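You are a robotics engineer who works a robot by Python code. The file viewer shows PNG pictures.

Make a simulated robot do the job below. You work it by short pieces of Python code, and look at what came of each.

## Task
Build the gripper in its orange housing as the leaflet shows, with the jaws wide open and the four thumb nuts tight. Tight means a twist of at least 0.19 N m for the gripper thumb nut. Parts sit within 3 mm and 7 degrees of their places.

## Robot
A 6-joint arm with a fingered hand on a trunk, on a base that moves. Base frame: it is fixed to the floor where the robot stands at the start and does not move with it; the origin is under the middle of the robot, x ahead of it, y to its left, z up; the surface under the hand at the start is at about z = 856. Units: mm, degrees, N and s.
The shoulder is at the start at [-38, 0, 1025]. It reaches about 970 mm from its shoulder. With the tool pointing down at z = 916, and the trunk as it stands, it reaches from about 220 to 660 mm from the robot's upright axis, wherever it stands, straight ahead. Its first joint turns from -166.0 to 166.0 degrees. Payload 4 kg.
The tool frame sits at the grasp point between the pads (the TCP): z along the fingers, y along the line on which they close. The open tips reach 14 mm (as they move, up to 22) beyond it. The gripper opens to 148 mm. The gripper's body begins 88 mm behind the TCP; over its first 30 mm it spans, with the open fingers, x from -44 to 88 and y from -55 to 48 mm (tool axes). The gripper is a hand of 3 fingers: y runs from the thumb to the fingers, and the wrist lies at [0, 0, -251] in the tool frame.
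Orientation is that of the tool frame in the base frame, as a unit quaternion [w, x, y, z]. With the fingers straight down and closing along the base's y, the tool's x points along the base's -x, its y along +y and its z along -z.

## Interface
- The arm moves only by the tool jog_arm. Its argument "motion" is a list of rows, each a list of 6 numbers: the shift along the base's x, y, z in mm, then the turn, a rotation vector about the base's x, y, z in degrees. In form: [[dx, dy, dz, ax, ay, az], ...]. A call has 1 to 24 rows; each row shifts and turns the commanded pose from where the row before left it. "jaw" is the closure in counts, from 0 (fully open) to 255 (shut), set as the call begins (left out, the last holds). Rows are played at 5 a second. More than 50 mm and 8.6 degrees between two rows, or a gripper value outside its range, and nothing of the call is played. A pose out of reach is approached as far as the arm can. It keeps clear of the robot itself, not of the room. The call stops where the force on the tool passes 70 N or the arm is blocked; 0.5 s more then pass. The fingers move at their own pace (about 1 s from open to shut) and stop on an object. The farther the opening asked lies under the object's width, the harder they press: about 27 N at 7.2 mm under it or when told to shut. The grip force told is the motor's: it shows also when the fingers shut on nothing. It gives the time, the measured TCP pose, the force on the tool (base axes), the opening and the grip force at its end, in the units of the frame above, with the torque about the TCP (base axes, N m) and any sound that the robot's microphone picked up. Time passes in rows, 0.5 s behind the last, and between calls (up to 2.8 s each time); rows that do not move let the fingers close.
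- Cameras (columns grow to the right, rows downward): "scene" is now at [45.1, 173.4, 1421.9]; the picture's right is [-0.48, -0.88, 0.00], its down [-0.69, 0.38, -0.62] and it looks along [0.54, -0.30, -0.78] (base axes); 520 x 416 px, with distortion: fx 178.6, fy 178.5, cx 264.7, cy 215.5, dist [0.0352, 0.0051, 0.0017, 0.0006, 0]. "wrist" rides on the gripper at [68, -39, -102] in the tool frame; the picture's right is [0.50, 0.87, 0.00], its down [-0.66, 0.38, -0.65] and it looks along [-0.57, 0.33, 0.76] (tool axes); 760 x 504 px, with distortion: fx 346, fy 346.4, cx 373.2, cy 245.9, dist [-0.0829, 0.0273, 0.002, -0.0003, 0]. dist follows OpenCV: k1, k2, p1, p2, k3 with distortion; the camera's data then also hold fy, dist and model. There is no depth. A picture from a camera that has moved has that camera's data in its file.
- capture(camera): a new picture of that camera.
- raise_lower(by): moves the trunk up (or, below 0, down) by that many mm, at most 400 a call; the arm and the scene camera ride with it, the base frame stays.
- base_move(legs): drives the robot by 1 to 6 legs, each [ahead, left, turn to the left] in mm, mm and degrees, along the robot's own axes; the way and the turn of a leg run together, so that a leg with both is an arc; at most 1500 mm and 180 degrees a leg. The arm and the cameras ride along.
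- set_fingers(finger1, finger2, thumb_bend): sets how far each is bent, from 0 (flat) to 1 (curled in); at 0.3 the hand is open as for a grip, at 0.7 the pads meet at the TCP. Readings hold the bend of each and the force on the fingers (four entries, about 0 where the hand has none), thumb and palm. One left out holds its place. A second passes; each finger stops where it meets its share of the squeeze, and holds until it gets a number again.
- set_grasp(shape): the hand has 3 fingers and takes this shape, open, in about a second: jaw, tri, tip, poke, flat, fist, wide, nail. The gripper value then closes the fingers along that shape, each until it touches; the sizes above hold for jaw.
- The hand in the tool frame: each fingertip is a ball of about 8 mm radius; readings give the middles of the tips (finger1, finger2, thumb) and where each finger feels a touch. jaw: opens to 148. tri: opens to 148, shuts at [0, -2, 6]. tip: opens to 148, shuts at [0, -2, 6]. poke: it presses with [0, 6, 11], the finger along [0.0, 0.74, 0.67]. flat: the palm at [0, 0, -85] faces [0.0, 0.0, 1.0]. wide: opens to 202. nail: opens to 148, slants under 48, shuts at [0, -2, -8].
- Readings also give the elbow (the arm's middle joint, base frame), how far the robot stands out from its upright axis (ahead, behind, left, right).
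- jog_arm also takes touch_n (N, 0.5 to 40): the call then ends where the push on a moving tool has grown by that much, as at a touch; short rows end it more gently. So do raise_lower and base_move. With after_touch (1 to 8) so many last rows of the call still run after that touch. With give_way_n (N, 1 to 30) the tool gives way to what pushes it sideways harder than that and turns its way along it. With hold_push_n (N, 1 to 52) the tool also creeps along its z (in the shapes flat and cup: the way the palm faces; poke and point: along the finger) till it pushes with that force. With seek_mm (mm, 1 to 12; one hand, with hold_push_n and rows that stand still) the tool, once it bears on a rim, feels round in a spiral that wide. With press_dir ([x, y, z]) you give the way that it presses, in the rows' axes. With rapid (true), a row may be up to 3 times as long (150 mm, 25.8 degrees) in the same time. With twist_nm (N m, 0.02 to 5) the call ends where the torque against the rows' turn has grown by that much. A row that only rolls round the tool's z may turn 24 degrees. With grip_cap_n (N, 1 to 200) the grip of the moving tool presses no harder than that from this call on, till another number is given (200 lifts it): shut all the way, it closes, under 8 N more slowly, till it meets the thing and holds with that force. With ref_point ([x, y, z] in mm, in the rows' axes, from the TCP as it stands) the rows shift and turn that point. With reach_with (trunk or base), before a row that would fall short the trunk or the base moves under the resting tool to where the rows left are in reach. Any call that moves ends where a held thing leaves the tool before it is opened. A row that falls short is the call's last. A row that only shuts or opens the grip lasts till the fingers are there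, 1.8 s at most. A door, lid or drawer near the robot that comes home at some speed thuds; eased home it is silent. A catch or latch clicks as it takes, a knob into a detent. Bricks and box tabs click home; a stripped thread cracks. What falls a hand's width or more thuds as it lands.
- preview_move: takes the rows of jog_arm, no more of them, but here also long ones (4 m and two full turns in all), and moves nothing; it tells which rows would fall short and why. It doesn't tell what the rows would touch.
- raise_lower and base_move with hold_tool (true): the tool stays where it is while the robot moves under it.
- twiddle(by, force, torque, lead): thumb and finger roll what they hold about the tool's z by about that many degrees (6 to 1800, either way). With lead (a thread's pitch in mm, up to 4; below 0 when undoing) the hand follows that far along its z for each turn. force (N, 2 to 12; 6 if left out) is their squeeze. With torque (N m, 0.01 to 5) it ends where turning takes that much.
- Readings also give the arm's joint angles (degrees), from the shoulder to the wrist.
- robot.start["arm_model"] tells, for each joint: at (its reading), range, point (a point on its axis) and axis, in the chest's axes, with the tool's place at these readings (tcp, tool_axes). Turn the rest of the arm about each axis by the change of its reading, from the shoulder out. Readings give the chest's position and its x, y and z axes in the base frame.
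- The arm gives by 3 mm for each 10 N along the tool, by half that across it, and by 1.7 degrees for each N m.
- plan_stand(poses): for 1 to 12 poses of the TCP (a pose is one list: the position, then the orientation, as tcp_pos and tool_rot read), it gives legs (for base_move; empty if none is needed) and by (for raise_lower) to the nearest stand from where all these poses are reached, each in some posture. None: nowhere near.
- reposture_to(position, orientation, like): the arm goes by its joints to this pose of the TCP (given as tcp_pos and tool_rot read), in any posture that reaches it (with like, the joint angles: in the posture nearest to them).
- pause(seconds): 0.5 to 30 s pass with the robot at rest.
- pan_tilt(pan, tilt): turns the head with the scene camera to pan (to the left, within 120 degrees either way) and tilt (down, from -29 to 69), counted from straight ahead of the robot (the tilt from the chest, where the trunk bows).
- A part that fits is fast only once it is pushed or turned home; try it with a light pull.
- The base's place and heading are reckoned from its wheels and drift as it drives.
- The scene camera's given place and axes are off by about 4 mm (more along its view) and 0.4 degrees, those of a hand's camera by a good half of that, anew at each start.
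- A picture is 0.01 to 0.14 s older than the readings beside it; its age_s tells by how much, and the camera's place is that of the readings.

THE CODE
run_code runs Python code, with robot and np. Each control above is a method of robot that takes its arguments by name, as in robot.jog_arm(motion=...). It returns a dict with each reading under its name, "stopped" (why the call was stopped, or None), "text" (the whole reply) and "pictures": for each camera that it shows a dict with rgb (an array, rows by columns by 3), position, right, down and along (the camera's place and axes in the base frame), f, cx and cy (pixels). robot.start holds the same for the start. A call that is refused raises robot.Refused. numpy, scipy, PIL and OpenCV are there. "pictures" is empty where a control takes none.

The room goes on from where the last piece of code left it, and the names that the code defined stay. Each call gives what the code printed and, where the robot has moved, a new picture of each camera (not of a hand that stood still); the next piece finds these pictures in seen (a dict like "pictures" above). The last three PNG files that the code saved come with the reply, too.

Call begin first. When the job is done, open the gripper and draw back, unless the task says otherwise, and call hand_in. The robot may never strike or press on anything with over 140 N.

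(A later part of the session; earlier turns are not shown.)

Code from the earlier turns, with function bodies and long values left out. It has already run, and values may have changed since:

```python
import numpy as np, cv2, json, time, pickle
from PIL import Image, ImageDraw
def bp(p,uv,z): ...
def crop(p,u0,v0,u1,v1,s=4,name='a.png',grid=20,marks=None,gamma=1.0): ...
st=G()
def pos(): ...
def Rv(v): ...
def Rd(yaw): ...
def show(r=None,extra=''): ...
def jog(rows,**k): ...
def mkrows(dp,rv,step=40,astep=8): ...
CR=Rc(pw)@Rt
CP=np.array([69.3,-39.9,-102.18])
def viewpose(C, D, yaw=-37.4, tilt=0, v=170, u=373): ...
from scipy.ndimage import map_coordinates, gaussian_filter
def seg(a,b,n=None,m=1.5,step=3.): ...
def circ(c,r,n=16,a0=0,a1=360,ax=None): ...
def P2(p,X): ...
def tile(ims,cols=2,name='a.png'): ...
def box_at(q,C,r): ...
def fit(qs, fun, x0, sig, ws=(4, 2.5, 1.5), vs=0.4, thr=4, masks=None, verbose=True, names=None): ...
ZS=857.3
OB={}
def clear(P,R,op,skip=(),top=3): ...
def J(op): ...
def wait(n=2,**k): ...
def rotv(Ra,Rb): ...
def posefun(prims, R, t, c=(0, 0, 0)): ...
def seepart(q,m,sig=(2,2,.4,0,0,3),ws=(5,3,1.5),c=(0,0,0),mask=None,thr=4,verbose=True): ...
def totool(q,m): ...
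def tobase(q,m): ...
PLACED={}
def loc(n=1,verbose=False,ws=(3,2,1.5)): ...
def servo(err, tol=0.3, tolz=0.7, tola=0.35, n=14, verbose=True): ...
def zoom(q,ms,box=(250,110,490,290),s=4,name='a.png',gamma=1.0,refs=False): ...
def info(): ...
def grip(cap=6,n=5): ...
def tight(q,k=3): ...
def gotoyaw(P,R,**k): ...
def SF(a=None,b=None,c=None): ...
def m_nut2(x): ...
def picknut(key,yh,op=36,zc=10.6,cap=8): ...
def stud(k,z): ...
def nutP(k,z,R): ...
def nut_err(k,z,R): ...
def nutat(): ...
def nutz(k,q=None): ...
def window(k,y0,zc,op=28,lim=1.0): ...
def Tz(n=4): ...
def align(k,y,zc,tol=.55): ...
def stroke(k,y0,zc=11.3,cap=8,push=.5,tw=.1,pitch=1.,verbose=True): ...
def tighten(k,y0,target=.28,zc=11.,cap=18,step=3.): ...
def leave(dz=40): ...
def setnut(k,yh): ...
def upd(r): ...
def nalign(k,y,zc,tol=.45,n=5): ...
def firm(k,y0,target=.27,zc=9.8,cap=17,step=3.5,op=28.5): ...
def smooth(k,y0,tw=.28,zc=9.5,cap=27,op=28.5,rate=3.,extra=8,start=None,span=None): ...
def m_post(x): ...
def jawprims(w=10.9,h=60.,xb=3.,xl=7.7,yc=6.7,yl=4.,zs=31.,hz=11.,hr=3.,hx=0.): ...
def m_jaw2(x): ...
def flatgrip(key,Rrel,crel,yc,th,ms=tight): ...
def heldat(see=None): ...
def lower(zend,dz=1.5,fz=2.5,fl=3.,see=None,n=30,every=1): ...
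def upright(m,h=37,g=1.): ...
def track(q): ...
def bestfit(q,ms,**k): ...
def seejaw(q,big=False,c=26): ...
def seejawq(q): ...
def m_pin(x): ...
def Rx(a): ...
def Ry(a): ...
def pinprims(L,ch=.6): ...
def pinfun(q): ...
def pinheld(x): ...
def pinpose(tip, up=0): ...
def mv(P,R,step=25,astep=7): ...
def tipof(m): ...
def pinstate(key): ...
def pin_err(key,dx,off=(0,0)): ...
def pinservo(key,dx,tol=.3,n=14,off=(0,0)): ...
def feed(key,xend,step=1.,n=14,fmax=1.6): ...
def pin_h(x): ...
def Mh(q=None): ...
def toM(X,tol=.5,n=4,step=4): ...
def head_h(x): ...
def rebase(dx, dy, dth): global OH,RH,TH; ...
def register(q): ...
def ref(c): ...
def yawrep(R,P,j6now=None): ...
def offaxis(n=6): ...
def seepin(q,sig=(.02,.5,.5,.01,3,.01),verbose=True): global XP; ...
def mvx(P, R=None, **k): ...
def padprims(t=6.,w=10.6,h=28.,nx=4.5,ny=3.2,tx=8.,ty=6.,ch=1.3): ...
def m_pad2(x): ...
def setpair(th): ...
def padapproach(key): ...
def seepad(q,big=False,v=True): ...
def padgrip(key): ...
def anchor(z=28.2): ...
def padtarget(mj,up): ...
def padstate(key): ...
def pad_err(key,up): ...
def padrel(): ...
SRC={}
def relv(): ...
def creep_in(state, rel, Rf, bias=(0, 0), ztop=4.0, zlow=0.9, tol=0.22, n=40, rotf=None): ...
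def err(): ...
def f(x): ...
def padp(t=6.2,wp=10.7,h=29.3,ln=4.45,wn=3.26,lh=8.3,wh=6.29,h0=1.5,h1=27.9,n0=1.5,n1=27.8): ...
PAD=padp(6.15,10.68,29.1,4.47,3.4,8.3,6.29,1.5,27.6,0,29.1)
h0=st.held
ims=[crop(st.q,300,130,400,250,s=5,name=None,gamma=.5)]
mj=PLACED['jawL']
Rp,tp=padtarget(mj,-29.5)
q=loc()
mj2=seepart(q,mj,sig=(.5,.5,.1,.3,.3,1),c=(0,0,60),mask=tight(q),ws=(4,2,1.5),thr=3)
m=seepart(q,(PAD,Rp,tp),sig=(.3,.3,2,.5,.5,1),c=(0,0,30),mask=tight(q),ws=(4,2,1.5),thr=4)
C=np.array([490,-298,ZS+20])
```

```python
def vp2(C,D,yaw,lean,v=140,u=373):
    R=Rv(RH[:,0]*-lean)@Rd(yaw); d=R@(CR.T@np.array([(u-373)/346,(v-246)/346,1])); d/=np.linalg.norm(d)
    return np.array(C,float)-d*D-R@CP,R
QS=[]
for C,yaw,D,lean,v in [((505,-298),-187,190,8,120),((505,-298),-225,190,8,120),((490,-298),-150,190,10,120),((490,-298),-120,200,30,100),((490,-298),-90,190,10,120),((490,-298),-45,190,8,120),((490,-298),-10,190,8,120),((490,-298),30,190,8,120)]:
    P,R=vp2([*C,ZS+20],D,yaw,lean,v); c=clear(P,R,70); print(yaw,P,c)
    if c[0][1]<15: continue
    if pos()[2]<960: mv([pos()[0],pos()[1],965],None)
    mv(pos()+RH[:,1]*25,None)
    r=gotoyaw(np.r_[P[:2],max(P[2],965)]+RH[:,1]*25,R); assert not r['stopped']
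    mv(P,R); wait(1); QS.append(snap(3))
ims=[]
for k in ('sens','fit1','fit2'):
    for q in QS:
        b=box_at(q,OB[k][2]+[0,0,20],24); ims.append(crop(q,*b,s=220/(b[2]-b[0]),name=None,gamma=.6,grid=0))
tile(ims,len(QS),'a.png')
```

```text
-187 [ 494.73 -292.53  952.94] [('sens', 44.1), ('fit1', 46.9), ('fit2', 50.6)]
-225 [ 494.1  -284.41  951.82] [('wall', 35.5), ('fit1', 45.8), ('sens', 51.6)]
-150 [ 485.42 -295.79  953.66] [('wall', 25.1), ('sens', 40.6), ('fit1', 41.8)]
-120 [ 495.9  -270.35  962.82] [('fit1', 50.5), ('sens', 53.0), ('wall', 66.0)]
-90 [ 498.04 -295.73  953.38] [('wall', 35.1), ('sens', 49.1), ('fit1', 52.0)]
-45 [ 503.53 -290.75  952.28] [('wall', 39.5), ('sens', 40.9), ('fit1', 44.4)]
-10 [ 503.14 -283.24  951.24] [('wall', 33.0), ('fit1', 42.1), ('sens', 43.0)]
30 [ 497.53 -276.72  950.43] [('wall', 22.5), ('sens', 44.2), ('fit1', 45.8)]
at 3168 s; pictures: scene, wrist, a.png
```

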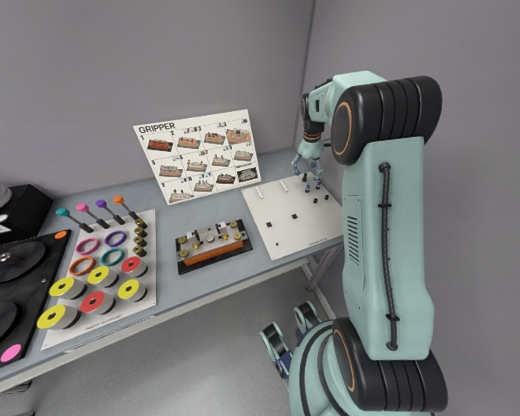

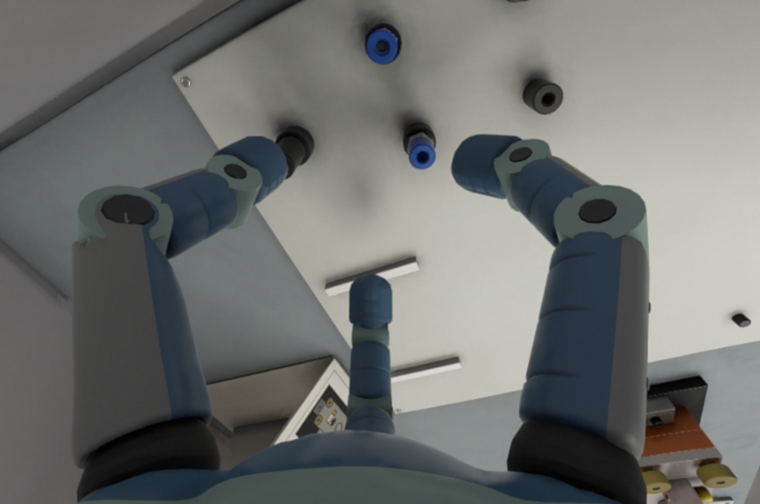

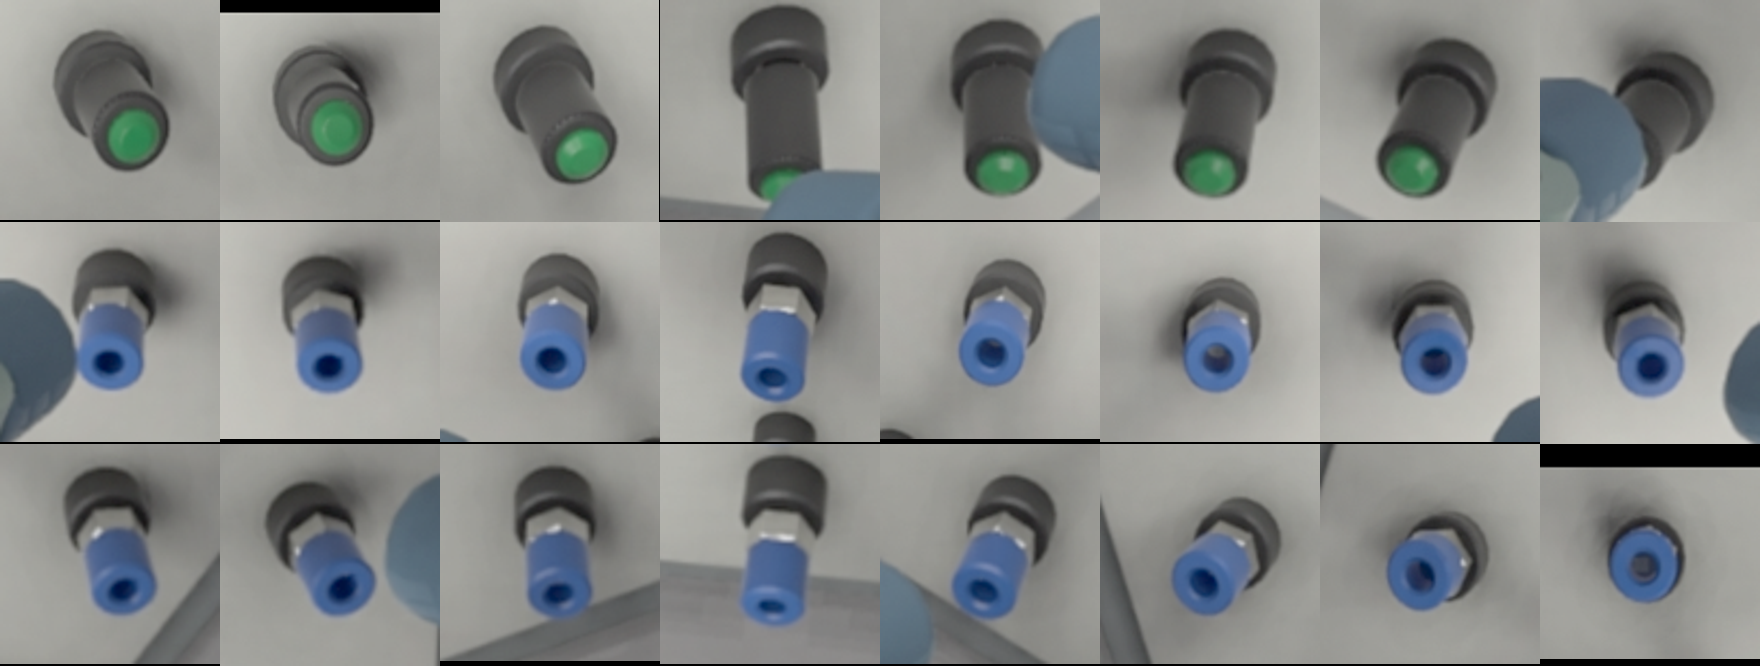

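```python
open('lib30.py','w').write('''
def mask2(q,k=3):
    rgb=gaussian_filter(q['rgb'].astype(float),(.7,.7,0)); r,g,b=rgb[...,0],rgb[...,1],rgb[...,2]
    m=((b>r*1.3+4)&(b>g*1.02)&(b<g*1.62+3))|((g>r*1.12+3)&(g>=b*.98)&(g<b*1.25))
    m=cv2.morphologyEx(m.astype(np.uint8),cv2.MORPH_OPEN,np.ones((5,5),np.uint8))
    n,lab,s,_=cv2.connectedComponentsWithStats(m); m=np.isin(lab,[i for i in range(1,n) if s[i,4]>500]).astype(np.uint8)
    return cv2.dilate(m,np.ones((k,k),np.uint8))>0
def fitp(rb=7.,z1=20.5,z2=34.,ri=3.): return [('c',0,0,z1,z2,rb,(0,24,6)),('e',circ([0,0,z2],ri,12))]
def senp(rb=7.8,z1=14.,z2=39.,rg=5.5,zg=39.5): return [('c',0,0,z1,z2,rb,(0,24,8)),('e',circ([0,0,zg],rg,16))]
def holp(r,h): return [('c',0,0,0,h,r,(20,20,3))]
''')
exec(open('lib30.py').read())
MK=[mask2(q) for q in QS]
def f(x): return senp(*x[2:7])+holp(*x[7:9]),np.eye(3),np.array([x[0],x[1],ZS])
x,cs=fit(QS[:7],f,[539.5,-304,7.8,14,39,5.5,39.5,10.6,12.5],[3,3,1,0,3,1,3,1,2],ws=(6,4,2.5,1.5),vs=.5,masks=MK[:7],thr=4); xs=x; ims=[]
for c in cs[:7]:
    b=box_at(c,f(x)[2]+[0,0,20],24); ims.append(zoom(c,[f(x)],box=b,s=250/(b[2]-b[0]),name=None,gamma=.6))
xf_={}
for k in ('fit1','fit2'):
    def f(x): return fitp(*x[2:6])+holp(*x[6:8]),np.eye(3),np.array([x[0],x[1],ZS])
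    x,cs=fit(QS,f,[*(OB[k][2][:2]+[1,1]),7,20.5,34,3,9.2,12.5],[3,3,1,0,3,1,1,2],ws=(6,4,2.5,1.5),vs=.5,masks=MK,thr=4); xf_[k]=x
    for c in cs[:7]:
        b=box_at(c,f(x)[2]+[0,0,20],24); ims.append(zoom(c,[f(x)],box=b,s=250/(b[2]-b[0]),name=None,gamma=.6))
tile(ims,7,'a.png')
q=QS[3]; tile([crop(q,*box_at(q,OB[k][2]+[0,0,20],24),s=7,name=None,gamma=.5,grid=10) for k in ('sens','fit1','fit2')],3,'b.png')
I=QS[0]['rgb'].copy(); I[MK[0]]=[255,0,0]; Image.fromarray(I).save('c.png')
```

```text
fit  [ 540.15 -304.21    7.91   14.     38.7     5.35   41.99   10.67   12.44] +- [0.2  0.2  0.02 0.   0.12 0.05 0.14 0.03 0.14] n=498 in=365 med=0.22
  fit  [ 473.6  -270.59    6.9    20.5    33.58    2.92    9.29   11.15] +- [0.18 0.18 0.02 0.   0.11 0.03 0.02 0.22] n=554 in=450 med=0.16
  fit  [ 466.7  -325.21    6.88   20.5    33.77    2.88    9.05   17.28] +- [0.18 0.19 0.02 0.   0.1  0.03 0.03 0.17] n=560 in=438 med=0.23
at 3168 s; pictures: a.png, c.png
```

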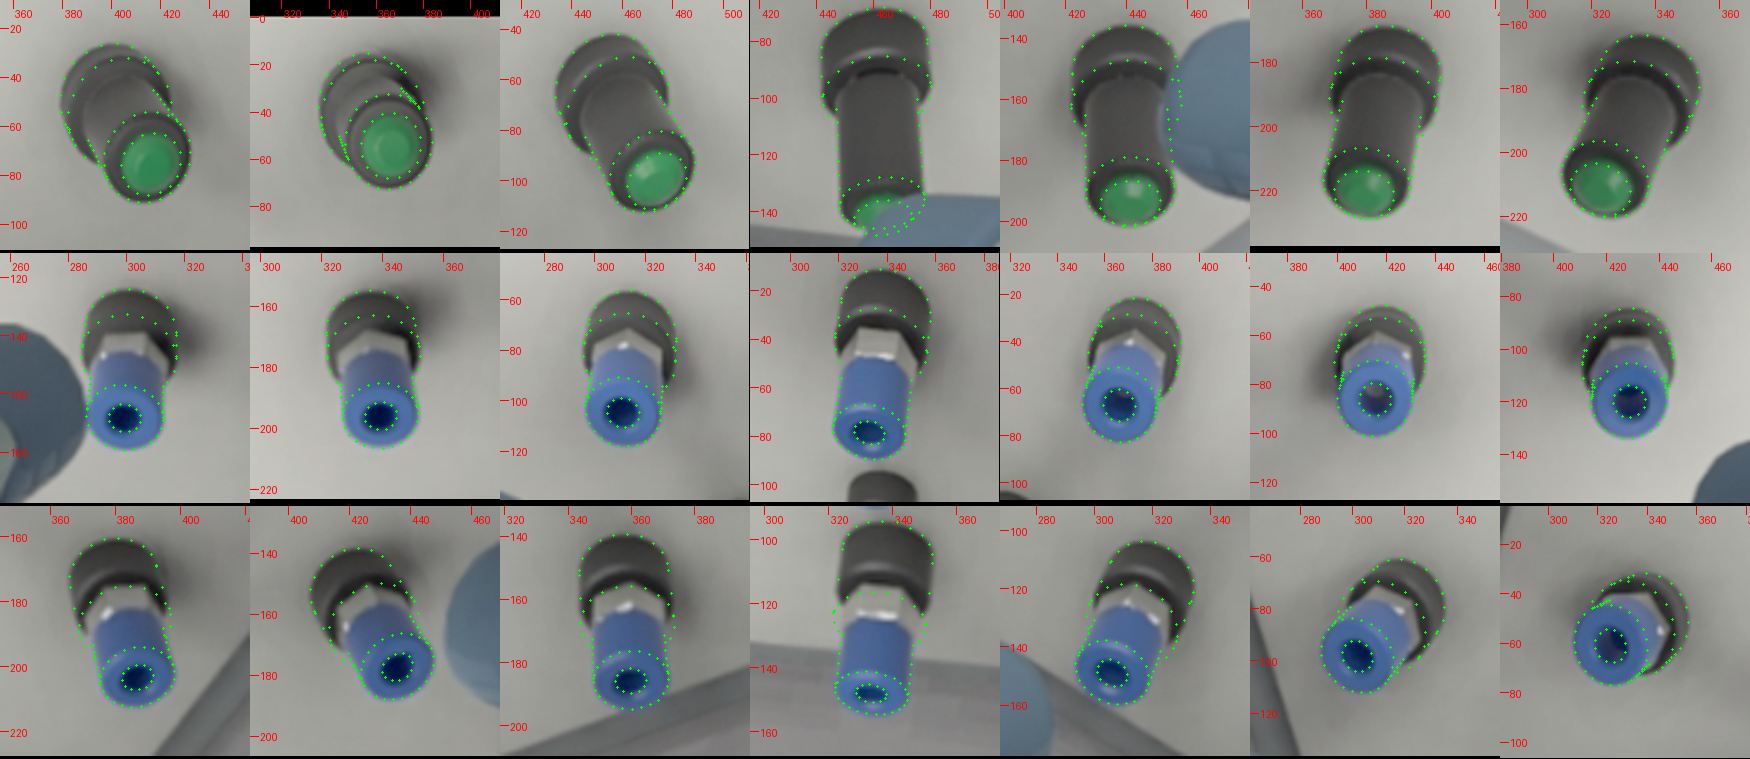

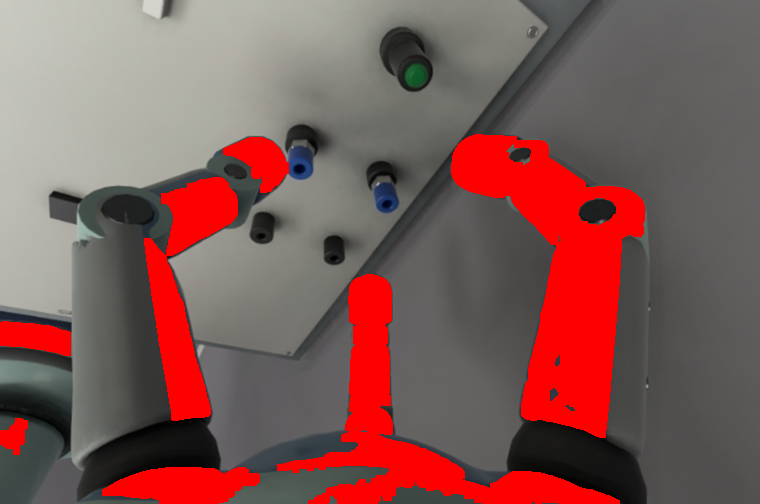

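```python
FIT=fitp(6.9,20.5,33.7,2.9); SEN=senp(7.9,14,38.7,5.35,42.)
OB['sens']=(SEN+holp(10.67,12.4),np.eye(3),np.array([540.15,-304.21,ZS]))
OB['fit1']=(FIT+holp(9.25,12.4)+[('C',0,0,12,21,8.)],np.eye(3),np.array([473.6,-270.59,ZS]))
OB['fit2']=(FIT+holp(9.25,12.4)+[('C',0,0,12,21,8.)],np.eye(3),np.array([466.7,-325.21,ZS]))
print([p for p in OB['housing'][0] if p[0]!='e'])
for name,y,zg,op in (('L',45,27,14),('M',0,30,16),('R',-45,27,14)):
    print(name)
    for yh in range(-260,90,15):
        R=Rd(yh+TH); P=h2b([58,y,-10-8+zg+6]); cam=b2h(P+R@CPt)
        c=clear(P,R,op,top=2); c2=clear(P,R,op+12,top=1)
        if c[0][1]>0: print('  ',yh,c,c2,'cam',np.round(cam))
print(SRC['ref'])
```

```text
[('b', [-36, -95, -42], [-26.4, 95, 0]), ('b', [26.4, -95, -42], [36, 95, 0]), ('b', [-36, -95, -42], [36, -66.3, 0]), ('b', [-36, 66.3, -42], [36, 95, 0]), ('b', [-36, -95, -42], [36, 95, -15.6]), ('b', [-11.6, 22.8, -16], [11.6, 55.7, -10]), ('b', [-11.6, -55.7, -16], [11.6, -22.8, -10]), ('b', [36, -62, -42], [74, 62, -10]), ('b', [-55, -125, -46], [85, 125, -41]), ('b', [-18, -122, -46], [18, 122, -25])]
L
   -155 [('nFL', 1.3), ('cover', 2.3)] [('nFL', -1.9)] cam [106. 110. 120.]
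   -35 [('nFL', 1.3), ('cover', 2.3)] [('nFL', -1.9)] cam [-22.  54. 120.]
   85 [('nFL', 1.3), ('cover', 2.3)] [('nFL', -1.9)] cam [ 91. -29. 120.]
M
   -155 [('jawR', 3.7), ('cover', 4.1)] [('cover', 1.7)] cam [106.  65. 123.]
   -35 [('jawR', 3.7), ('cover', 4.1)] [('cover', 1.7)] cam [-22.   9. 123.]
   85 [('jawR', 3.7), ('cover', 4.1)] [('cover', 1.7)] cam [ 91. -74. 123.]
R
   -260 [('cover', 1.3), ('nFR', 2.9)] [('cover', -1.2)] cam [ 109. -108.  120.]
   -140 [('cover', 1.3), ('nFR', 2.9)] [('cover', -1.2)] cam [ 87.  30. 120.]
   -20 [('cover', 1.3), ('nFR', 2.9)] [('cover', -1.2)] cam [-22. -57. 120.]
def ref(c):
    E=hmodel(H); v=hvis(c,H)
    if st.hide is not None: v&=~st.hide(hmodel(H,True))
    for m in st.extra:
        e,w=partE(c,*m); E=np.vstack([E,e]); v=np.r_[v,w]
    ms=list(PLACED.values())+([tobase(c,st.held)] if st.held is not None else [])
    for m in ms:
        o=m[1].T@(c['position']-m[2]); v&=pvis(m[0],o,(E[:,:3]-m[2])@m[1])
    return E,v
at 3168 s; pictures: none, as the robot has not moved
```

```python
def Rlean(yh,lean,az): # wrist leans toward the azimuth az (housing frame)
    ax=RH@np.array([-np.sin(np.radians(az)),np.cos(np.radians(az)),0]); return Rv(ax*lean)@Rd(yh+TH)
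def gp(R,foot,zg): return np.array(foot)+[0,0,zg]-R@[0,0,6]
for name,y,zg,op in (('L',45,27.5,14),('M',0,31,16),('R',-45,27.5,14)):
    for lean in (0,5,8):
        o=[]
        for yh in range(-200,-100,3):
            R=Rlean(yh,lean,0); P=gp(R,h2b([58,y,-17]),zg); o.append((clear(P,R,op+8,top=2),yh,clear(P,R,op,top=1)))
        print(name,lean,max(o,key=lambda a:a[0][0][1]))
for k,zg,yh in (('fit1',27.5,-153),('fit2',27.5,-147),('sens',31,-150)):
    for lean in (0,5,8):
        R=Rlean(yh+90,lean,90); P=gp(R,OB[k][2],zg); print(k,lean,clear(P,R,30,skip=(k,)))
```

```text
L 0 ([('nFL', 1.0), ('cover', 1.2)], -158, [('cover', 2.7)])
L 5 ([('cover', 2.2), ('nFL', 2.7)], -158, [('cover', 4.0)])
L 8 ([('cover', 2.8), ('nFL', 3.7)], -158, [('cover', 4.5)])
M 0 ([('cover', 4.8), ('jawL', 5.6)], -149, [('cover', 6.3)])
M 5 ([('cover', 5.6), ('jawL', 9.7)], -149, [('cover', 7.1)])
M 8 ([('cover', 5.9), ('housing', 11.4)], -149, [('cover', 7.5)])
R 0 ([('cover', 0.8), ('nFR', 1.7)], -140, [('cover', 2.4)])
R 5 ([('nFR', 2.3), ('cover', 2.4)], -143, [('cover', 4.2)])
R 8 ([('cover', 3.1), ('nFR', 3.4)], -143, [('cover', 4.7)])
fit1 0 [('sheet', 19.5), ('sens', 19.5), ('fit2', 29.0)]
fit1 5 [('sheet', 17.5), ('sens', 20.8), ('fit2', 29.9)]
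fit1 8 [('sheet', 16.3), ('sens', 21.5), ('fit2', 30.5)]
fit2 0 [('wall', -11.6), ('fit1', 5.6), ('sheet', 19.5)]
fit2 5 [('fit1', 2.6), ('wall', 10.8), ('sheet', 17.5)]
fit2 8 [('fit1', 0.7), ('sheet', 16.3), ('wall', 23.8)]
sens 0 [('wall', 18.4), ('sheet', 23.0), ('fit2', 25.1)]
sens 5 [('sheet', 21.0), ('fit2', 26.6), ('wall', 40.8)]
sens 8 [('sheet', 19.8), ('fit2', 27.4), ('fit1', 41.3)]
at 3168 s; pictures: none, as the robot has not moved
```

```python
open('lib31.py','w').write('''
def rerr(key,R,zg,up):
    def err():
        q=snap(1); m=seepart(q,OB[key],sig=(2,2,.05,0,0,0),ws=(4,2.5,1.5),verbose=False,mask=mask2(q)); st.q=q; st.m=m
        return gp(R,m[2],zg)+[0,0,up]-q['P'],rotv(R,q['R'])
    return err
def rapproach(key,yh,zg,lean=5,op=30):
    R=Rlean(yh,lean,90); P=gp(R,OB[key][2],zg); print(clear(P,R,op,skip=(key,)))
    p=pos(); mv([p[0],p[1],max(p[2],965)],None)
    if b2h(pos())[1]<-430: mv(pos()+RH[:,1]*(-430-b2h(pos())[1]),None)
    wait(4,jaw=J(70),grip_cap_n=8); wait(3,jaw=J(op))
    A=P+RH[:,1]*max(0,-430-b2h(P)[1]); r=gotoyaw(np.r_[A[:2],max(965,pos()[2])],R); assert not r['stopped']
    mv(P+[0,0,60],R,step=15); mv(P+[0,0,35],R,step=10); wait(1)
    for up in (20,9,0):
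        dp,rv=rerr(key,R,zg,up)(); print('  off',st.m[2]-OB[key][2]); assert np.linalg.norm(st.m[2]-OB[key][2])<3.5
        r=jog(mkrows(dp,rv,4,2),touch_n=2)
        if r['stopped']: show(); info(); raise RuntimeError('touched')
    servo(rerr(key,R,zg,0),tol=.45,tolz=.6,tola=.6,n=10); info(); print(totool(st.q,st.m)[2],st.q['R']@[0,0,1])
    zoom(st.q,[st.m],box=(290,120,450,280),s=5,gamma=.6); return R
''')
exec(open('lib31.py').read())
RG=rapproach('fit1',-68,27.5)
```

```text
[('sheet', 17.5), ('sens', 22.5), ('fit2', 27.1)]
  off [ 0.39 -0.32 -0.01]
  off [-0.41  0.02 -0.01]
  off [ 0.24 -0.84 -0.01]
  servo [0.3] left [-0.04  0.3   0.01 -0.04  0.43  0.03]
   tips [[19.5, 12.5, 6.4], [-19.0, 10.5, 5.9], [-0.2, -22.5, 6.0]] touch None op 31.0 gf 0.0 ff [0.1, 0.0, 0.1, 0.0, 0.1, 0.2] F [0.6, 0.0, 0.4]
[ 2.56  0.68 33.36] [-0.   -0.09 -1.  ]
at 3181 s; pictures: scene, wrist, a.png
```

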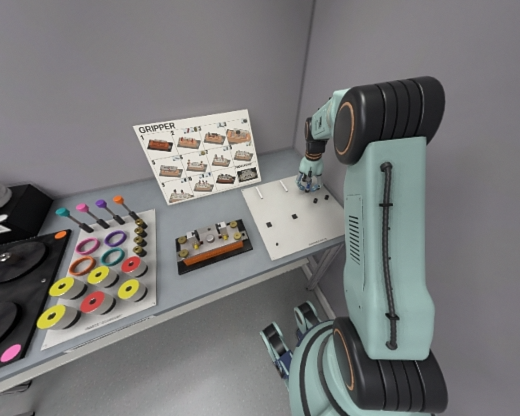

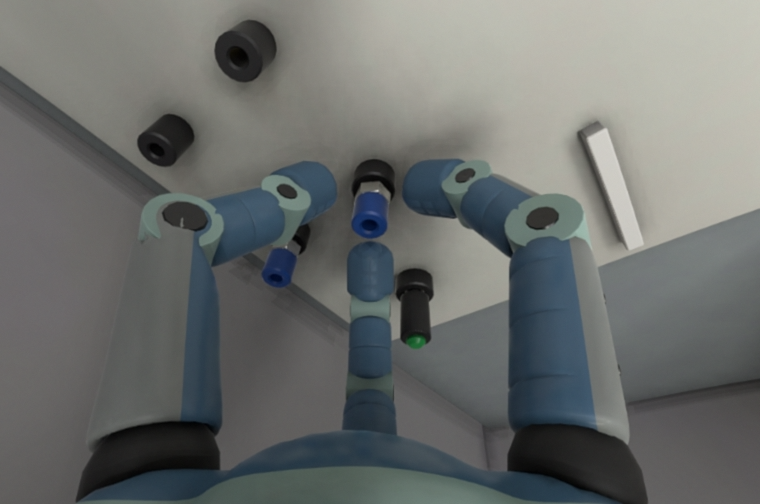

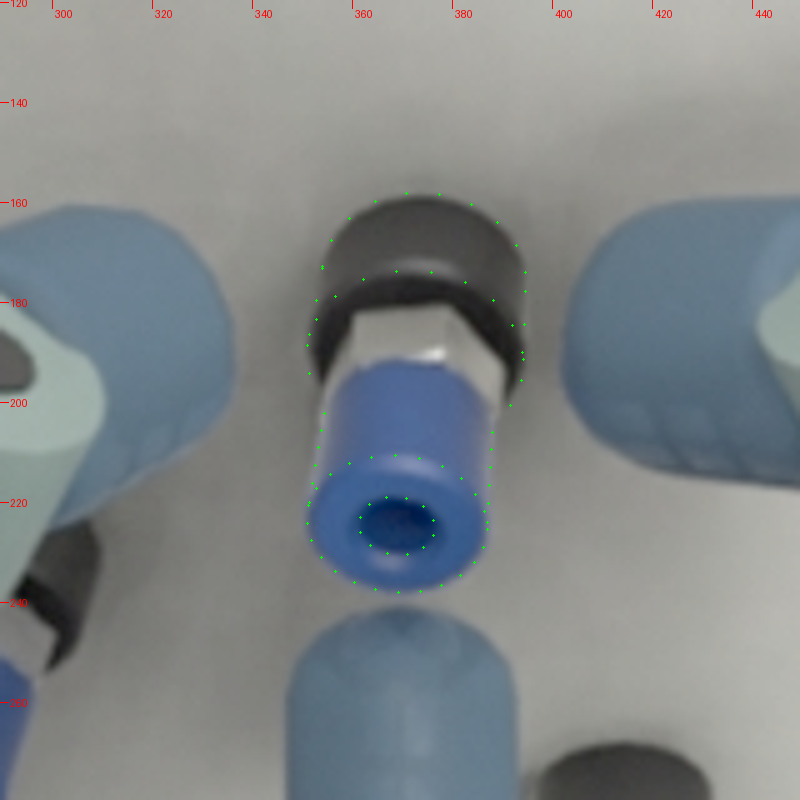

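```python
m=st.m; OB['hold3']=(holp(9.25,12.4),np.eye(3),m[2].copy()); q0=st.q
grip(5,7)
q=snap(2); mg=seepart(q,(FIT,np.eye(3),m[2]),sig=(1,1,.05,3,3,0),c=(0,0,10),ws=(3,2,1.5),mask=mask2(q)); st.held=totool(q,mg); print(st.held[2],st.held[1][:,2])
ims=[zoom(q,[mg],box=(320,140,420,260),s=6,gamma=.6,name=None)]
OB.pop('fit1')
r=jog([[0,0,2]]*3+[[0,0,4]]*5,touch_n=6); show(); info()
q=snap(3); ims.append(crop(q,320,140,420,260,s=6,gamma=.6,name=None)); tile(ims,2,'a.png')
```

```text
t=3184 P [473.5, -271.4, 889.1] yaw -75.3 z [-0.005, -0.085, -0.996] F [-0.2, 0.1, -0.3] T [0.04, 0.0, -0.03] op 9.8 gf 4.4 ff [3.9, 3.9, 0.0, 0.0, 4.0, 0.1]  
   tips [[12.3, 6.8, 6.1], [-11.2, 7.0, 5.5], [0.4, -10.6, 6.4]] touch [[7.6, 4.4, 5.0], [-6.3, 3.4, 4.6], [-0.7, -5.4, 6.5]] op 9.8 gf 4.4 ff [3.9, 3.9, 0.0, 0.0, 4.0, 0.1] F [-0.22, -0.03, 0.34]
  fit  [ 0.31 -0.2   0.   -1.71  1.13  0.  ] +- [0.46 0.48 0.05 1.09 1.12 0.  ] n=26 in=23 med=0.08
[ 1.88  0.76 33.01] [-0.06  0.   -1.  ]
 t=3186 P [474.1, -270.5, 917.2] yaw -75.3 z [-0.005, -0.085, -0.996] F [-0.8, 0.0, 0.1] T [-0.03, -0.04, 0.02] op 9.8 gf 5.3 ff [3.9, 3.9, 0.1, 0.1, 4.1, 0.0]  
   tips [[12.3, 6.8, 6.1], [-11.2, 7.0, 5.5], [0.4, -10.6, 6.4]] touch [[7.4, 4.4, 6.0], [-6.5, 3.4, 4.0], [0.2, -4.3, 5.6]] op 9.8 gf 5.3 ff [3.9, 3.9, 0.1, 0.1, 4.1, 0.0] F [-0.8, 0.0, 0.1]
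at 3186 s; pictures: scene, wrist, a.png
```

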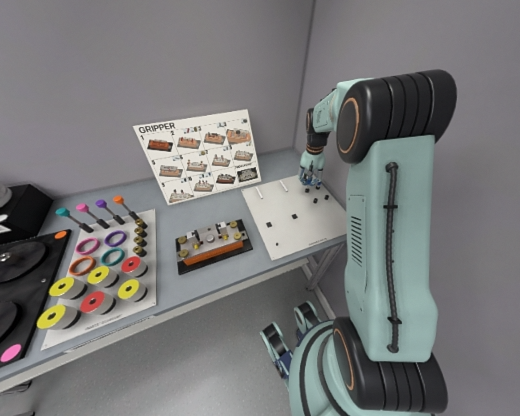

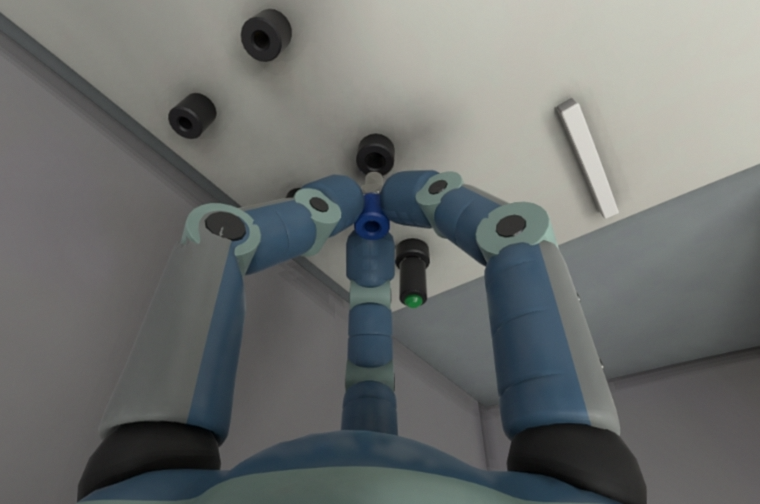

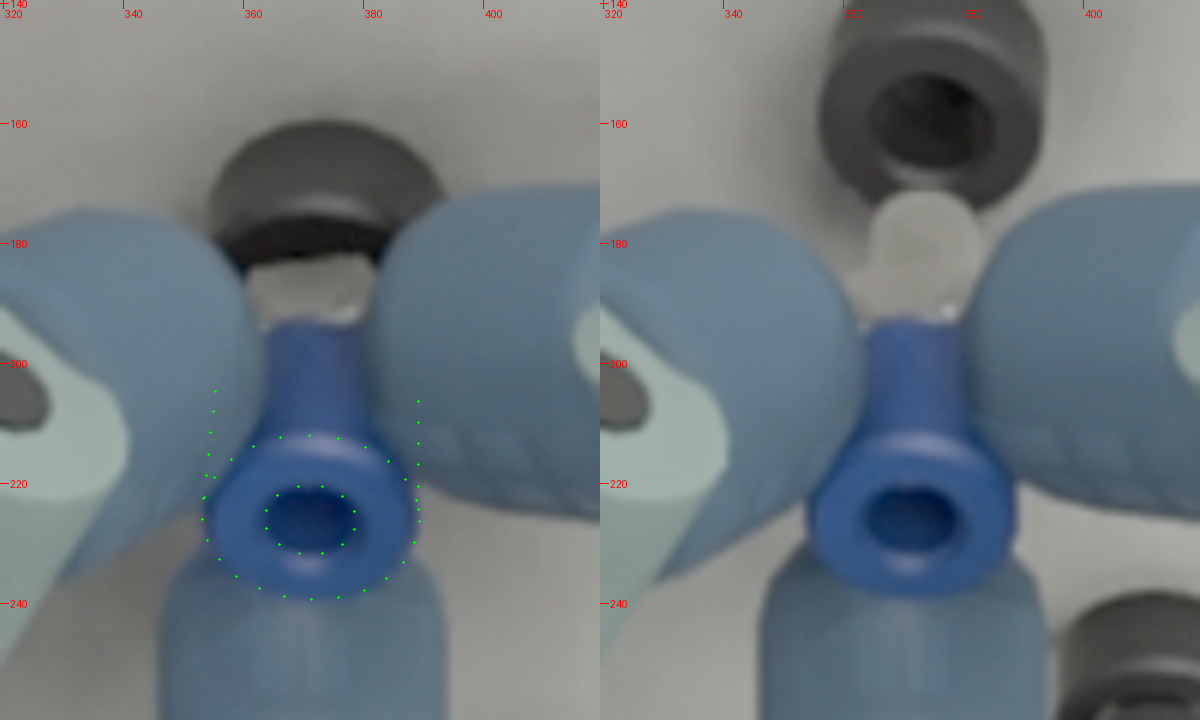

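```python
jog([[0,0,-3]]*2); wait(1); q1=snap(4)
def hexe(rc,z0,z1,a0):
    E=[]
    for i in range(6):
        a,b=np.radians(a0+60*i),np.radians(a0+60*i+60)
        E.append(seg([rc*np.cos(a),rc*np.sin(a),z0],[rc*np.cos(b),rc*np.sin(b),z0],4,1.))
    return np.vstack(E)
# hex corner from the picture before the grip
def bpz(q,uv,z): return bp(q,uv,z)
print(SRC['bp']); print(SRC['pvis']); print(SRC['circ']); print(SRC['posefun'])
for uv in [(360.3,182.3),(378.8,180.7),(390.5,193)]:
    for z in (13,14,15):
        X=np.ravel(bp(q0,uv,ZS+z))-OB['hold3'][2]; print(uv,z,np.hypot(*X[:2]).round(2),np.degrees(np.arctan2(X[1],X[0])).round(1))
for z in (19,20,21):
    X=np.ravel(bp(q0,(370.8,191.3),ZS+z))-OB['hold3'][2]; print(z,np.hypot(*X[:2]).round(2))
crop(q1,340,150,405,245,s=10,gamma=.6,grid=10)
```

```text
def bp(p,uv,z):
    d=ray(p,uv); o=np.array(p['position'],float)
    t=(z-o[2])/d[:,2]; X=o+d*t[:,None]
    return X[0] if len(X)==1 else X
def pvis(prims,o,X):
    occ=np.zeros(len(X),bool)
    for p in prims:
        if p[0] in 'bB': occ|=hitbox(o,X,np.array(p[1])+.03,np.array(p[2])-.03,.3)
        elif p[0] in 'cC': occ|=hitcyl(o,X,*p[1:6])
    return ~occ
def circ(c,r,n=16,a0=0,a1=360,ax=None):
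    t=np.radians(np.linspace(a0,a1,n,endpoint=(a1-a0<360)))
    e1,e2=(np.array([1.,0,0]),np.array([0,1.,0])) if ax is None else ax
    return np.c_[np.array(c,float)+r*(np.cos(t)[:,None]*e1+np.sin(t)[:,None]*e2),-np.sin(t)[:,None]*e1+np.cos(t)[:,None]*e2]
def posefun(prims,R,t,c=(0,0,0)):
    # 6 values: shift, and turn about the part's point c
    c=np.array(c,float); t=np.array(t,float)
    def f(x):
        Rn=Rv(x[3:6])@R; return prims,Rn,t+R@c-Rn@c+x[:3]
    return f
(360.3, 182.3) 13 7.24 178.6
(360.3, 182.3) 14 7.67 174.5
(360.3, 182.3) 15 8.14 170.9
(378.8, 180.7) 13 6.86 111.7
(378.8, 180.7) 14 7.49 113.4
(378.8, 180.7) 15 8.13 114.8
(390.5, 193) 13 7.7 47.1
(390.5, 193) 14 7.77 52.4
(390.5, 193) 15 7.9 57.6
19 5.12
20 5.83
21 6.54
at 3187 s; pictures: scene, wrist, a.png
```

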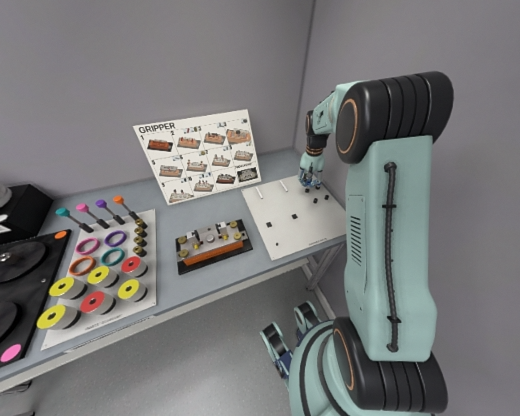

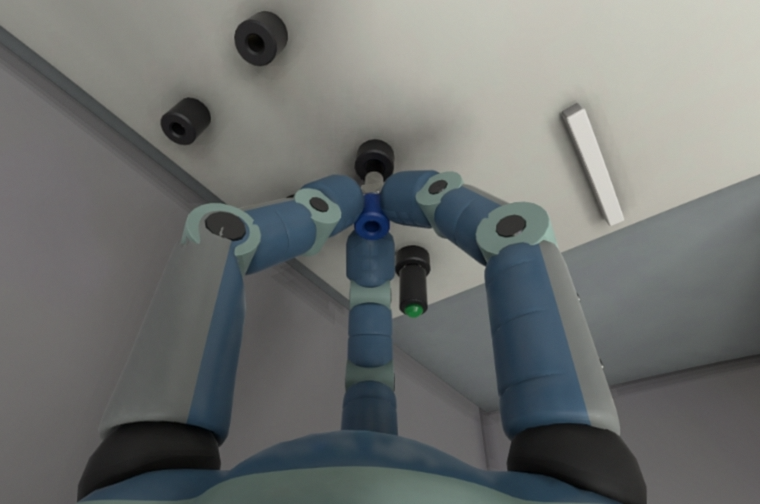

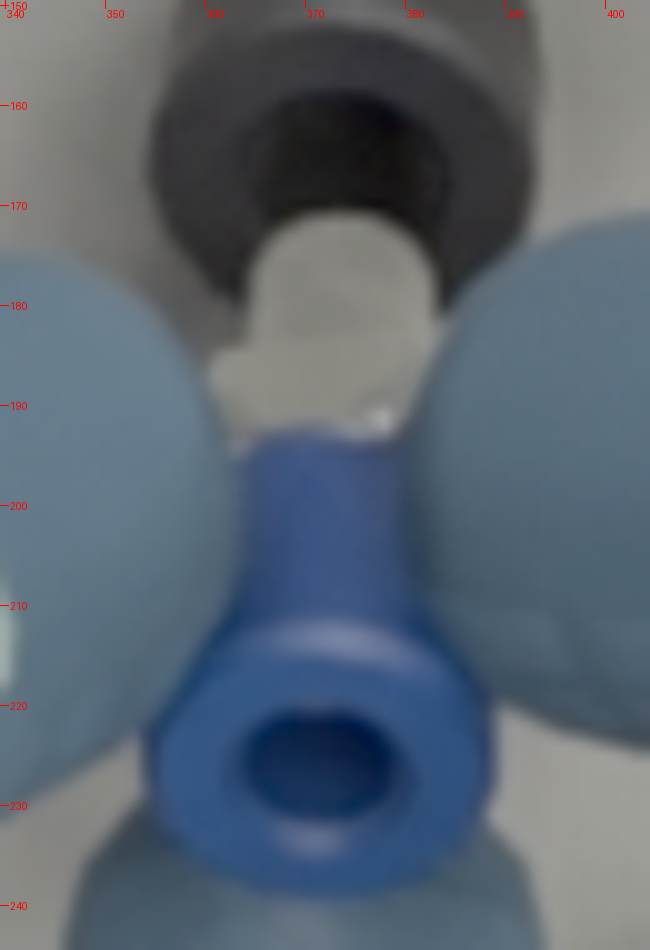

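```python
def fitfull(rs=4.,z0=1.5): return [('c',0,0,21.5,33.7,6.9,(0,24,0)),('e',circ([0,0,33.7],2.9,12)),('C',0,0,14,21.5,7.),('c',0,0,z0,14,rs,(28,0,10))]
mb=tobase(q1,(None,)+totool(q0,(None,np.eye(3),OB['hold3'][2]))[1:])
pf=posefun(None,mb[1],mb[2],c=(0,0,20))
def f(x):
    _,R,t=pf(x[:6]); return fitfull(*x[6:8]),R,t
x,cs=fit([q1],f,np.r_[np.zeros(6),4,1.5],[1,1,.3,1.,1.,0,.5,2],ws=(4,2.5,1.5),vs=0,masks=[mask2(q1)],thr=5); m=f(x); h=totool(q1,m); print(h[2],h[1][:,2],m[1][:,2])
zoom(q1,[m],box=(340,150,405,245),s=10,gamma=.6)
print('grip centre in tool',h[2]+h[1][:,2]*27.5)
```

```text
fit  [ 0.73 -0.05  0.1  -1.53  1.31  0.    4.06  1.14] +- [0.21 0.24 0.28 0.52 0.49 0.   0.06 0.64] n=47 in=44 med=0.08
[ 1.92  0.8  33.3 ] [-0.06  0.   -1.  ] [0.02 0.03 1.  ]
grip centre in tool [0.21 0.9  5.86]
at 3187 s; pictures: a.png
```

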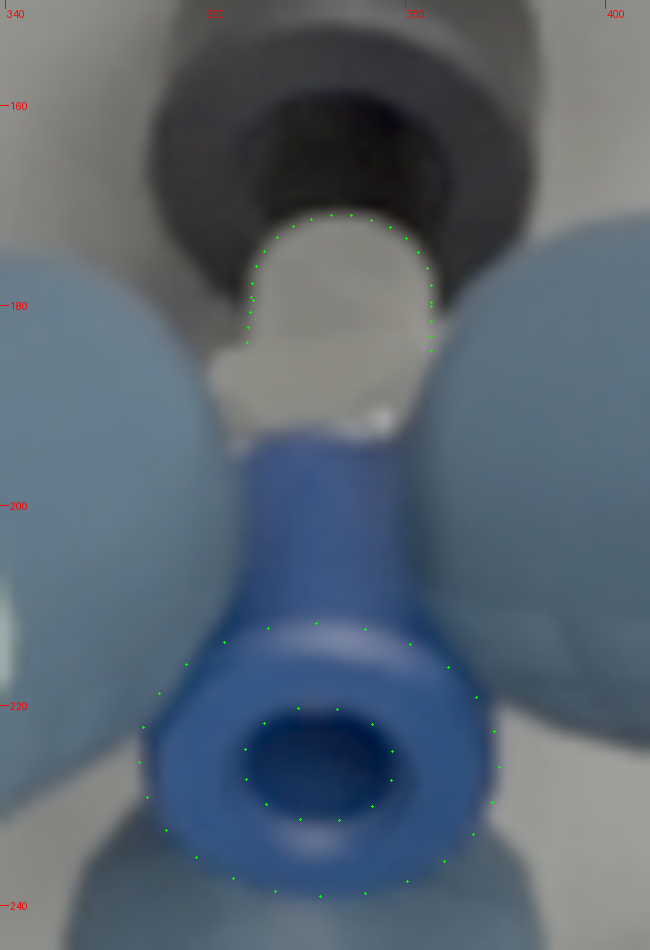

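```python
FITF=fitfull(4.06,1.2); st.held=(FITF,h[1],h[2])
open('lib32.py','w').write('''
def upright(Rn):
    # the turn of the tool nearest to Rn that stands the held part upright
    a=Rn@st.held[1][:,2]; v=np.cross(a,[0,0,1.]); s=np.linalg.norm(v)
    return (Rv(v/s*np.degrees(np.arcsin(s))) if s>1e-9 else np.eye(3))@Rn
def holem(y,r): return ([('e',circ([0,0,0],r,28))],RH.copy(),h2b(HOLE[y]))
def partmask(q,m,grow=7):
    pm=np.zeros(q['rgb'].shape[:2],np.uint8)
    for p in m[0]:
        if p[0] in 'cC':
            X=np.vstack([circ([0,0,z],p[5],20)[:,:3] for z in p[3:5]])@m[1].T+m[2]
            cv2.fillConvexPoly(pm,cv2.convexHull(P2(q,X).round().astype(np.int32)),1)
    return cv2.dilate(pm,np.ones((grow,grow),np.uint8))>0
def hstate(y):
    q=loc(); st.q=q; m=tobase(q,st.held); st.m=m
    mk=mask2(q)|partmask(q,m,5)
    st.mj=seepart(q,holem(y,HR[y]),sig=(.5,.5,0,0,0,0),ws=(3,1.5),mask=mk,thr=4,verbose=False)
def hrel(): return RH.T@(st.m[2]-st.mj[2])
def herr(y,up,Rn):
    def err():
        hstate(y); R=upright(Rn); return st.mj[2]+[0,0,up]-R@st.held[2]-st.q['P'],rotv(R,st.q['R'])
    return err
''')
exec(open('lib32.py').read())
HOLE={45:np.array([58,45,-10.]),0:np.array([58,0,-10.]),-45:np.array([58,-45,-10.])}; HR={45:4.1,0:5.65,-45:4.1}
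Rn=Rlean(-158,5,0); R=upright(Rn); P=h2b(HOLE[45])+[0,0,22]-R@st.held[2]; print(P,R[:,2],clear(P,R,14),clear(P-[0,0,29],R,22))
mvx([pos()[0],pos()[1],1020],None,step=15)
r=gotoyaw(np.r_[P[:2],1020],R,step=25,astep=6); assert not r['stopped']
mvx(P+[0,0,25],R,step=12); wait(1); info()
q=loc(2); print(q.get('fit'))
ms=[]
for y in (45,0,-45):
    def f(x): return [('e',circ([0,0,0],x[2],28))],RH,h2b(HOLE[y]+[x[0],x[1],0])
    x,_=fit([q],f,[0,0,HR[y]],[1,1,.5],ws=(4,2,1.5),vs=0,masks=[mask2(q)|partmask(q,tobase(q,st.held))],thr=4); ms.append(f(x))
zoom(q,ms+[tobase(q,st.held)],box=(300,40,620,280),s=3.5,gamma=.8,refs=True)
```

```text
[462.84 225.06 948.04] [-0.06 -0.02 -1.  ] [('padL', 15.7), ('jawL', 19.5), ('nFL', 19.7)] [('nFL', 0.8), ('cover', 1.6), ('housing', 7.0)]
   tips [[12.6, 7.2, 4.9], [-11.0, 6.6, 4.9], [0.4, -10.6, 6.4]] touch [[7.7, 4.1, 5.3], [-5.1, 3.9, 4.7], [-0.2, -4.9, 5.9]] op 10.6 gf 5.5 ff [4.1, 4.4, 0.0, 0.0, 4.1, 0.0] F [0.12, 0.21, -0.22]
(143, 79, 0.33086439244776755)
  fit  [0.06 0.04 4.12] +- [0.06 0.06 0.04] n=28 in=28 med=0.05
  fit  [-0.19  0.15  5.59] +- [0.73 0.84 0.45] n=1 in=1 med=0.02
Traceback (most recent call last):
  File "code230", line 35, in <module>
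    x,_=fit([q],f,[0,0,HR[y]],[1,1,.5],ws=(4,2,1.5),vs=0,masks=[mask2(q)|partmask(q,tobase(q,st.held))],thr=4); ms.append(f(x))
        ~~~^^^^^^^^^^^^^^^^^^^^^^^^^^^^^^^^^^^^^^^^^^^^^^^^^^^^^^^^^^^^^^^^^^^^^^^^^^^^^^^^^^^^^^^^^^^^^^^^^^^
ValueError: need at least one array to concatenate
at 3195 s; pictures: scene, wrist
```

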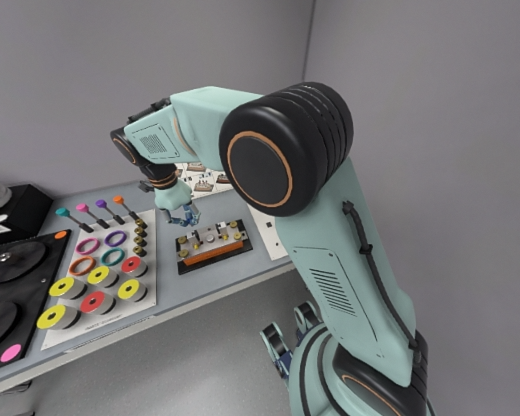

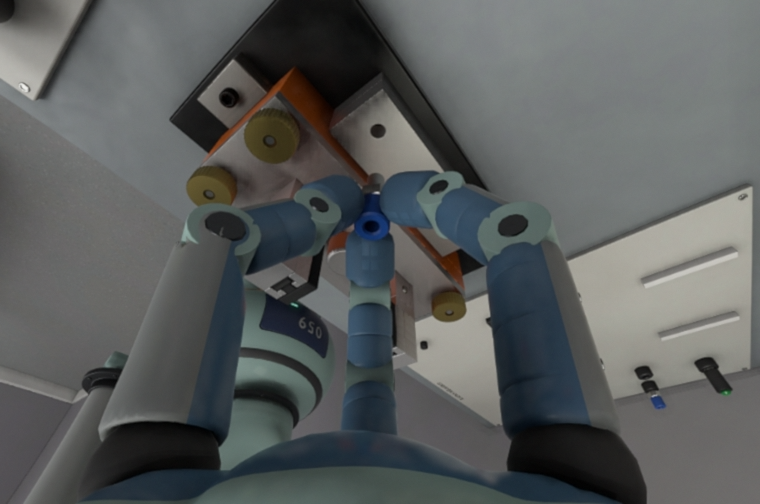

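```python
def heldcheck(q):
    m=seepart(q,tobase(q,st.held),sig=(1,1,.02,1,1,0),c=(0,0,27),ws=(2.5,1.5),mask=mask2(q),thr=4,verbose=False); h=totool(q,m); return h[2]-st.held[2],h[1][:,2]-st.held[1][:,2],h[2]+h[1][:,2]*33.7-st.held[2]-st.held[1][:,2]*33.7
print(heldcheck(q))
mvx(P,R,step=8)
servo(herr(45,14,Rn),tol=.6,tolz=1,tola=.6,n=5); print(hrel(),RH.T@(st.mj[2]-h2b(HOLE[45])),st.q['fit'],heldcheck(st.q))
servo(herr(45,7,Rn),tol=.5,tolz=1,tola=.6,n=5); print(hrel(),RH.T@(st.mj[2]-h2b(HOLE[45])),st.q['fit'],heldcheck(st.q))
zoom(st.q,[st.m,st.mj],box=(335,140,415,245),s=9,gamma=.7); info()
```

```text
(array([-0.33,  1.02,  0.01]), array([ 0.01, -0.03, -0.  ]), array([ 0.01, -0.02,  0.  ]))
  servo [2.35, 0.9, 0.17] left [-0.15 -0.08  0.63  0.35 -0.16 -0.27]
[ 0.08 -0.12 13.38] [0.05 0.05 0.  ] (159, 100, 0.28269596276062087) (array([-0.34,  0.12,  0.02]), array([ 0.01,  0.01, -0.  ]), array([-0.03,  0.36,  0.01]))
  servo [0.17, 0.79, 0.86, 0.27] left [-0.17  0.22  0.12 -0.15  0.12 -0.25]
[ 0.26 -0.1   6.88] [ 0.28 -0.01  0.  ] (160, 90, 0.3352525365355956) (array([-0.26,  0.16,  0.01]), array([ 0.01,  0.01, -0.  ]), array([ 0.02,  0.37, -0.  ]))
   tips [[12.6, 7.2, 4.9], [-11.0, 6.6, 4.9], [-0.5, -10.1, 4.9]] touch [[7.0, 4.3, 5.0], [-5.4, 4.5, 4.7], [-0.3, -5.3, 4.8]] op 11.4 gf 5.2 ff [4.4, 4.2, 0.0, 0.0, 4.2, 0.0] F [-0.4, -0.1, -0.1]
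at 3199 s; pictures: scene, wrist, a.png
```

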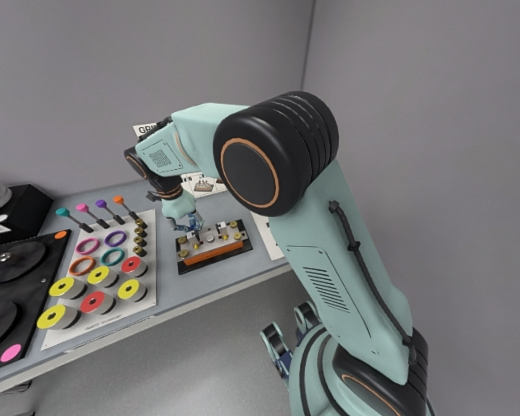

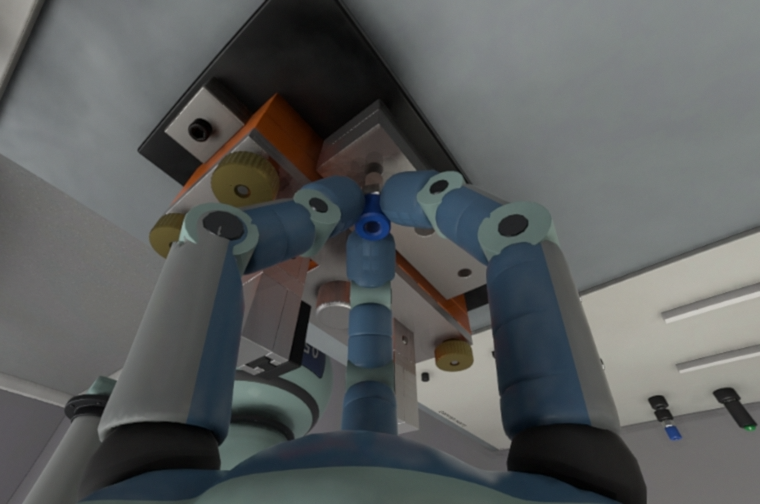

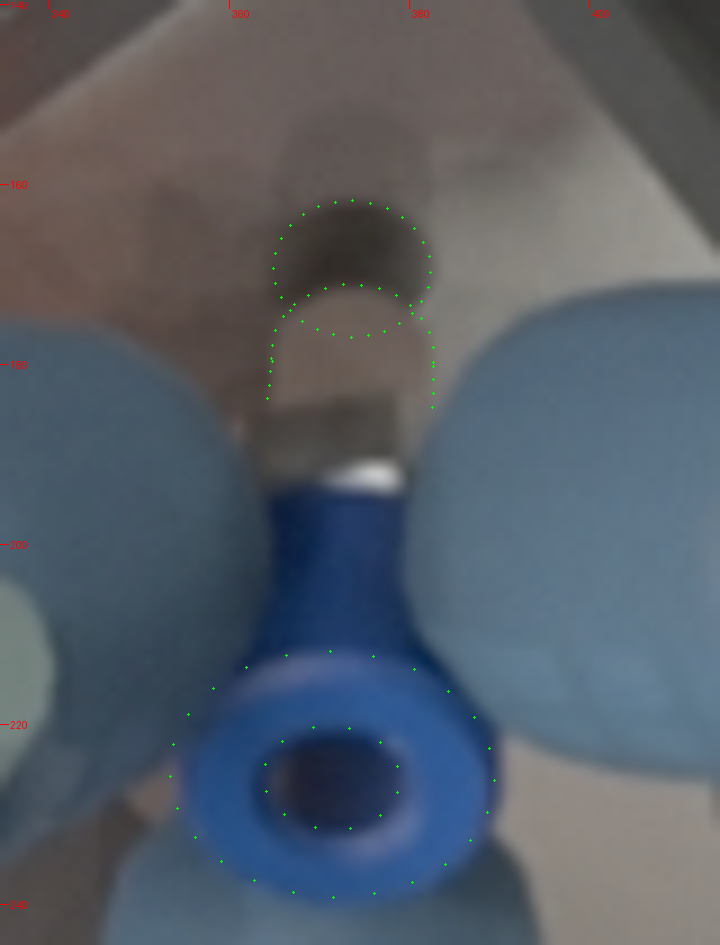

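```python
q=snap(3); m=seepart(q,tobase(q,st.held),sig=(.5,.5,.02,.7,.7,0),c=(0,0,20),ws=(2.5,1.5),mask=mask2(q),thr=4); h=totool(q,m); print(h[2],st.held[2]); st.held=h
ok=creep_in(lambda:hstate(45),hrel,RH,ztop=4.5,zlow=1.5,tol=.25); print(ok,hrel(),RH.T@(st.mj[2]-h2b(HOLE[45])),RH.T@st.m[1][:,2]); info()
zoom(st.q,[st.m,st.mj],box=(335,140,415,245),s=9,gamma=.7)
```

```text
fit  [-0.04 -0.29  0.    0.21  0.51  0.  ] +- [0.05 0.05 0.02 0.16 0.17 0.  ] n=43 in=41 med=0.19
[ 1.65  0.95 33.32] [ 1.92  0.8  33.3 ]
  lined up after 22 [ 0.01 -0.08  0.58]
True [ 0.01 -0.08  0.58] [-0.03  0.    0.  ] [ 0.01 -0.    1.  ]
   tips [[12.3, 7.3, 5.1], [-11.9, 7.3, 4.7], [0.3, -10.9, 6.5]] touch [[7.2, 2.8, 5.3], [-5.9, 3.9, 4.9], [-0.6, -5.0, 4.9]] op 10.7 gf 5.1 ff [4.4, 3.3, 0.1, 0.0, 4.0, 0.1] F [-0.9, -0.5, 0.4]
at 3211 s; pictures: scene, wrist, a.png
```

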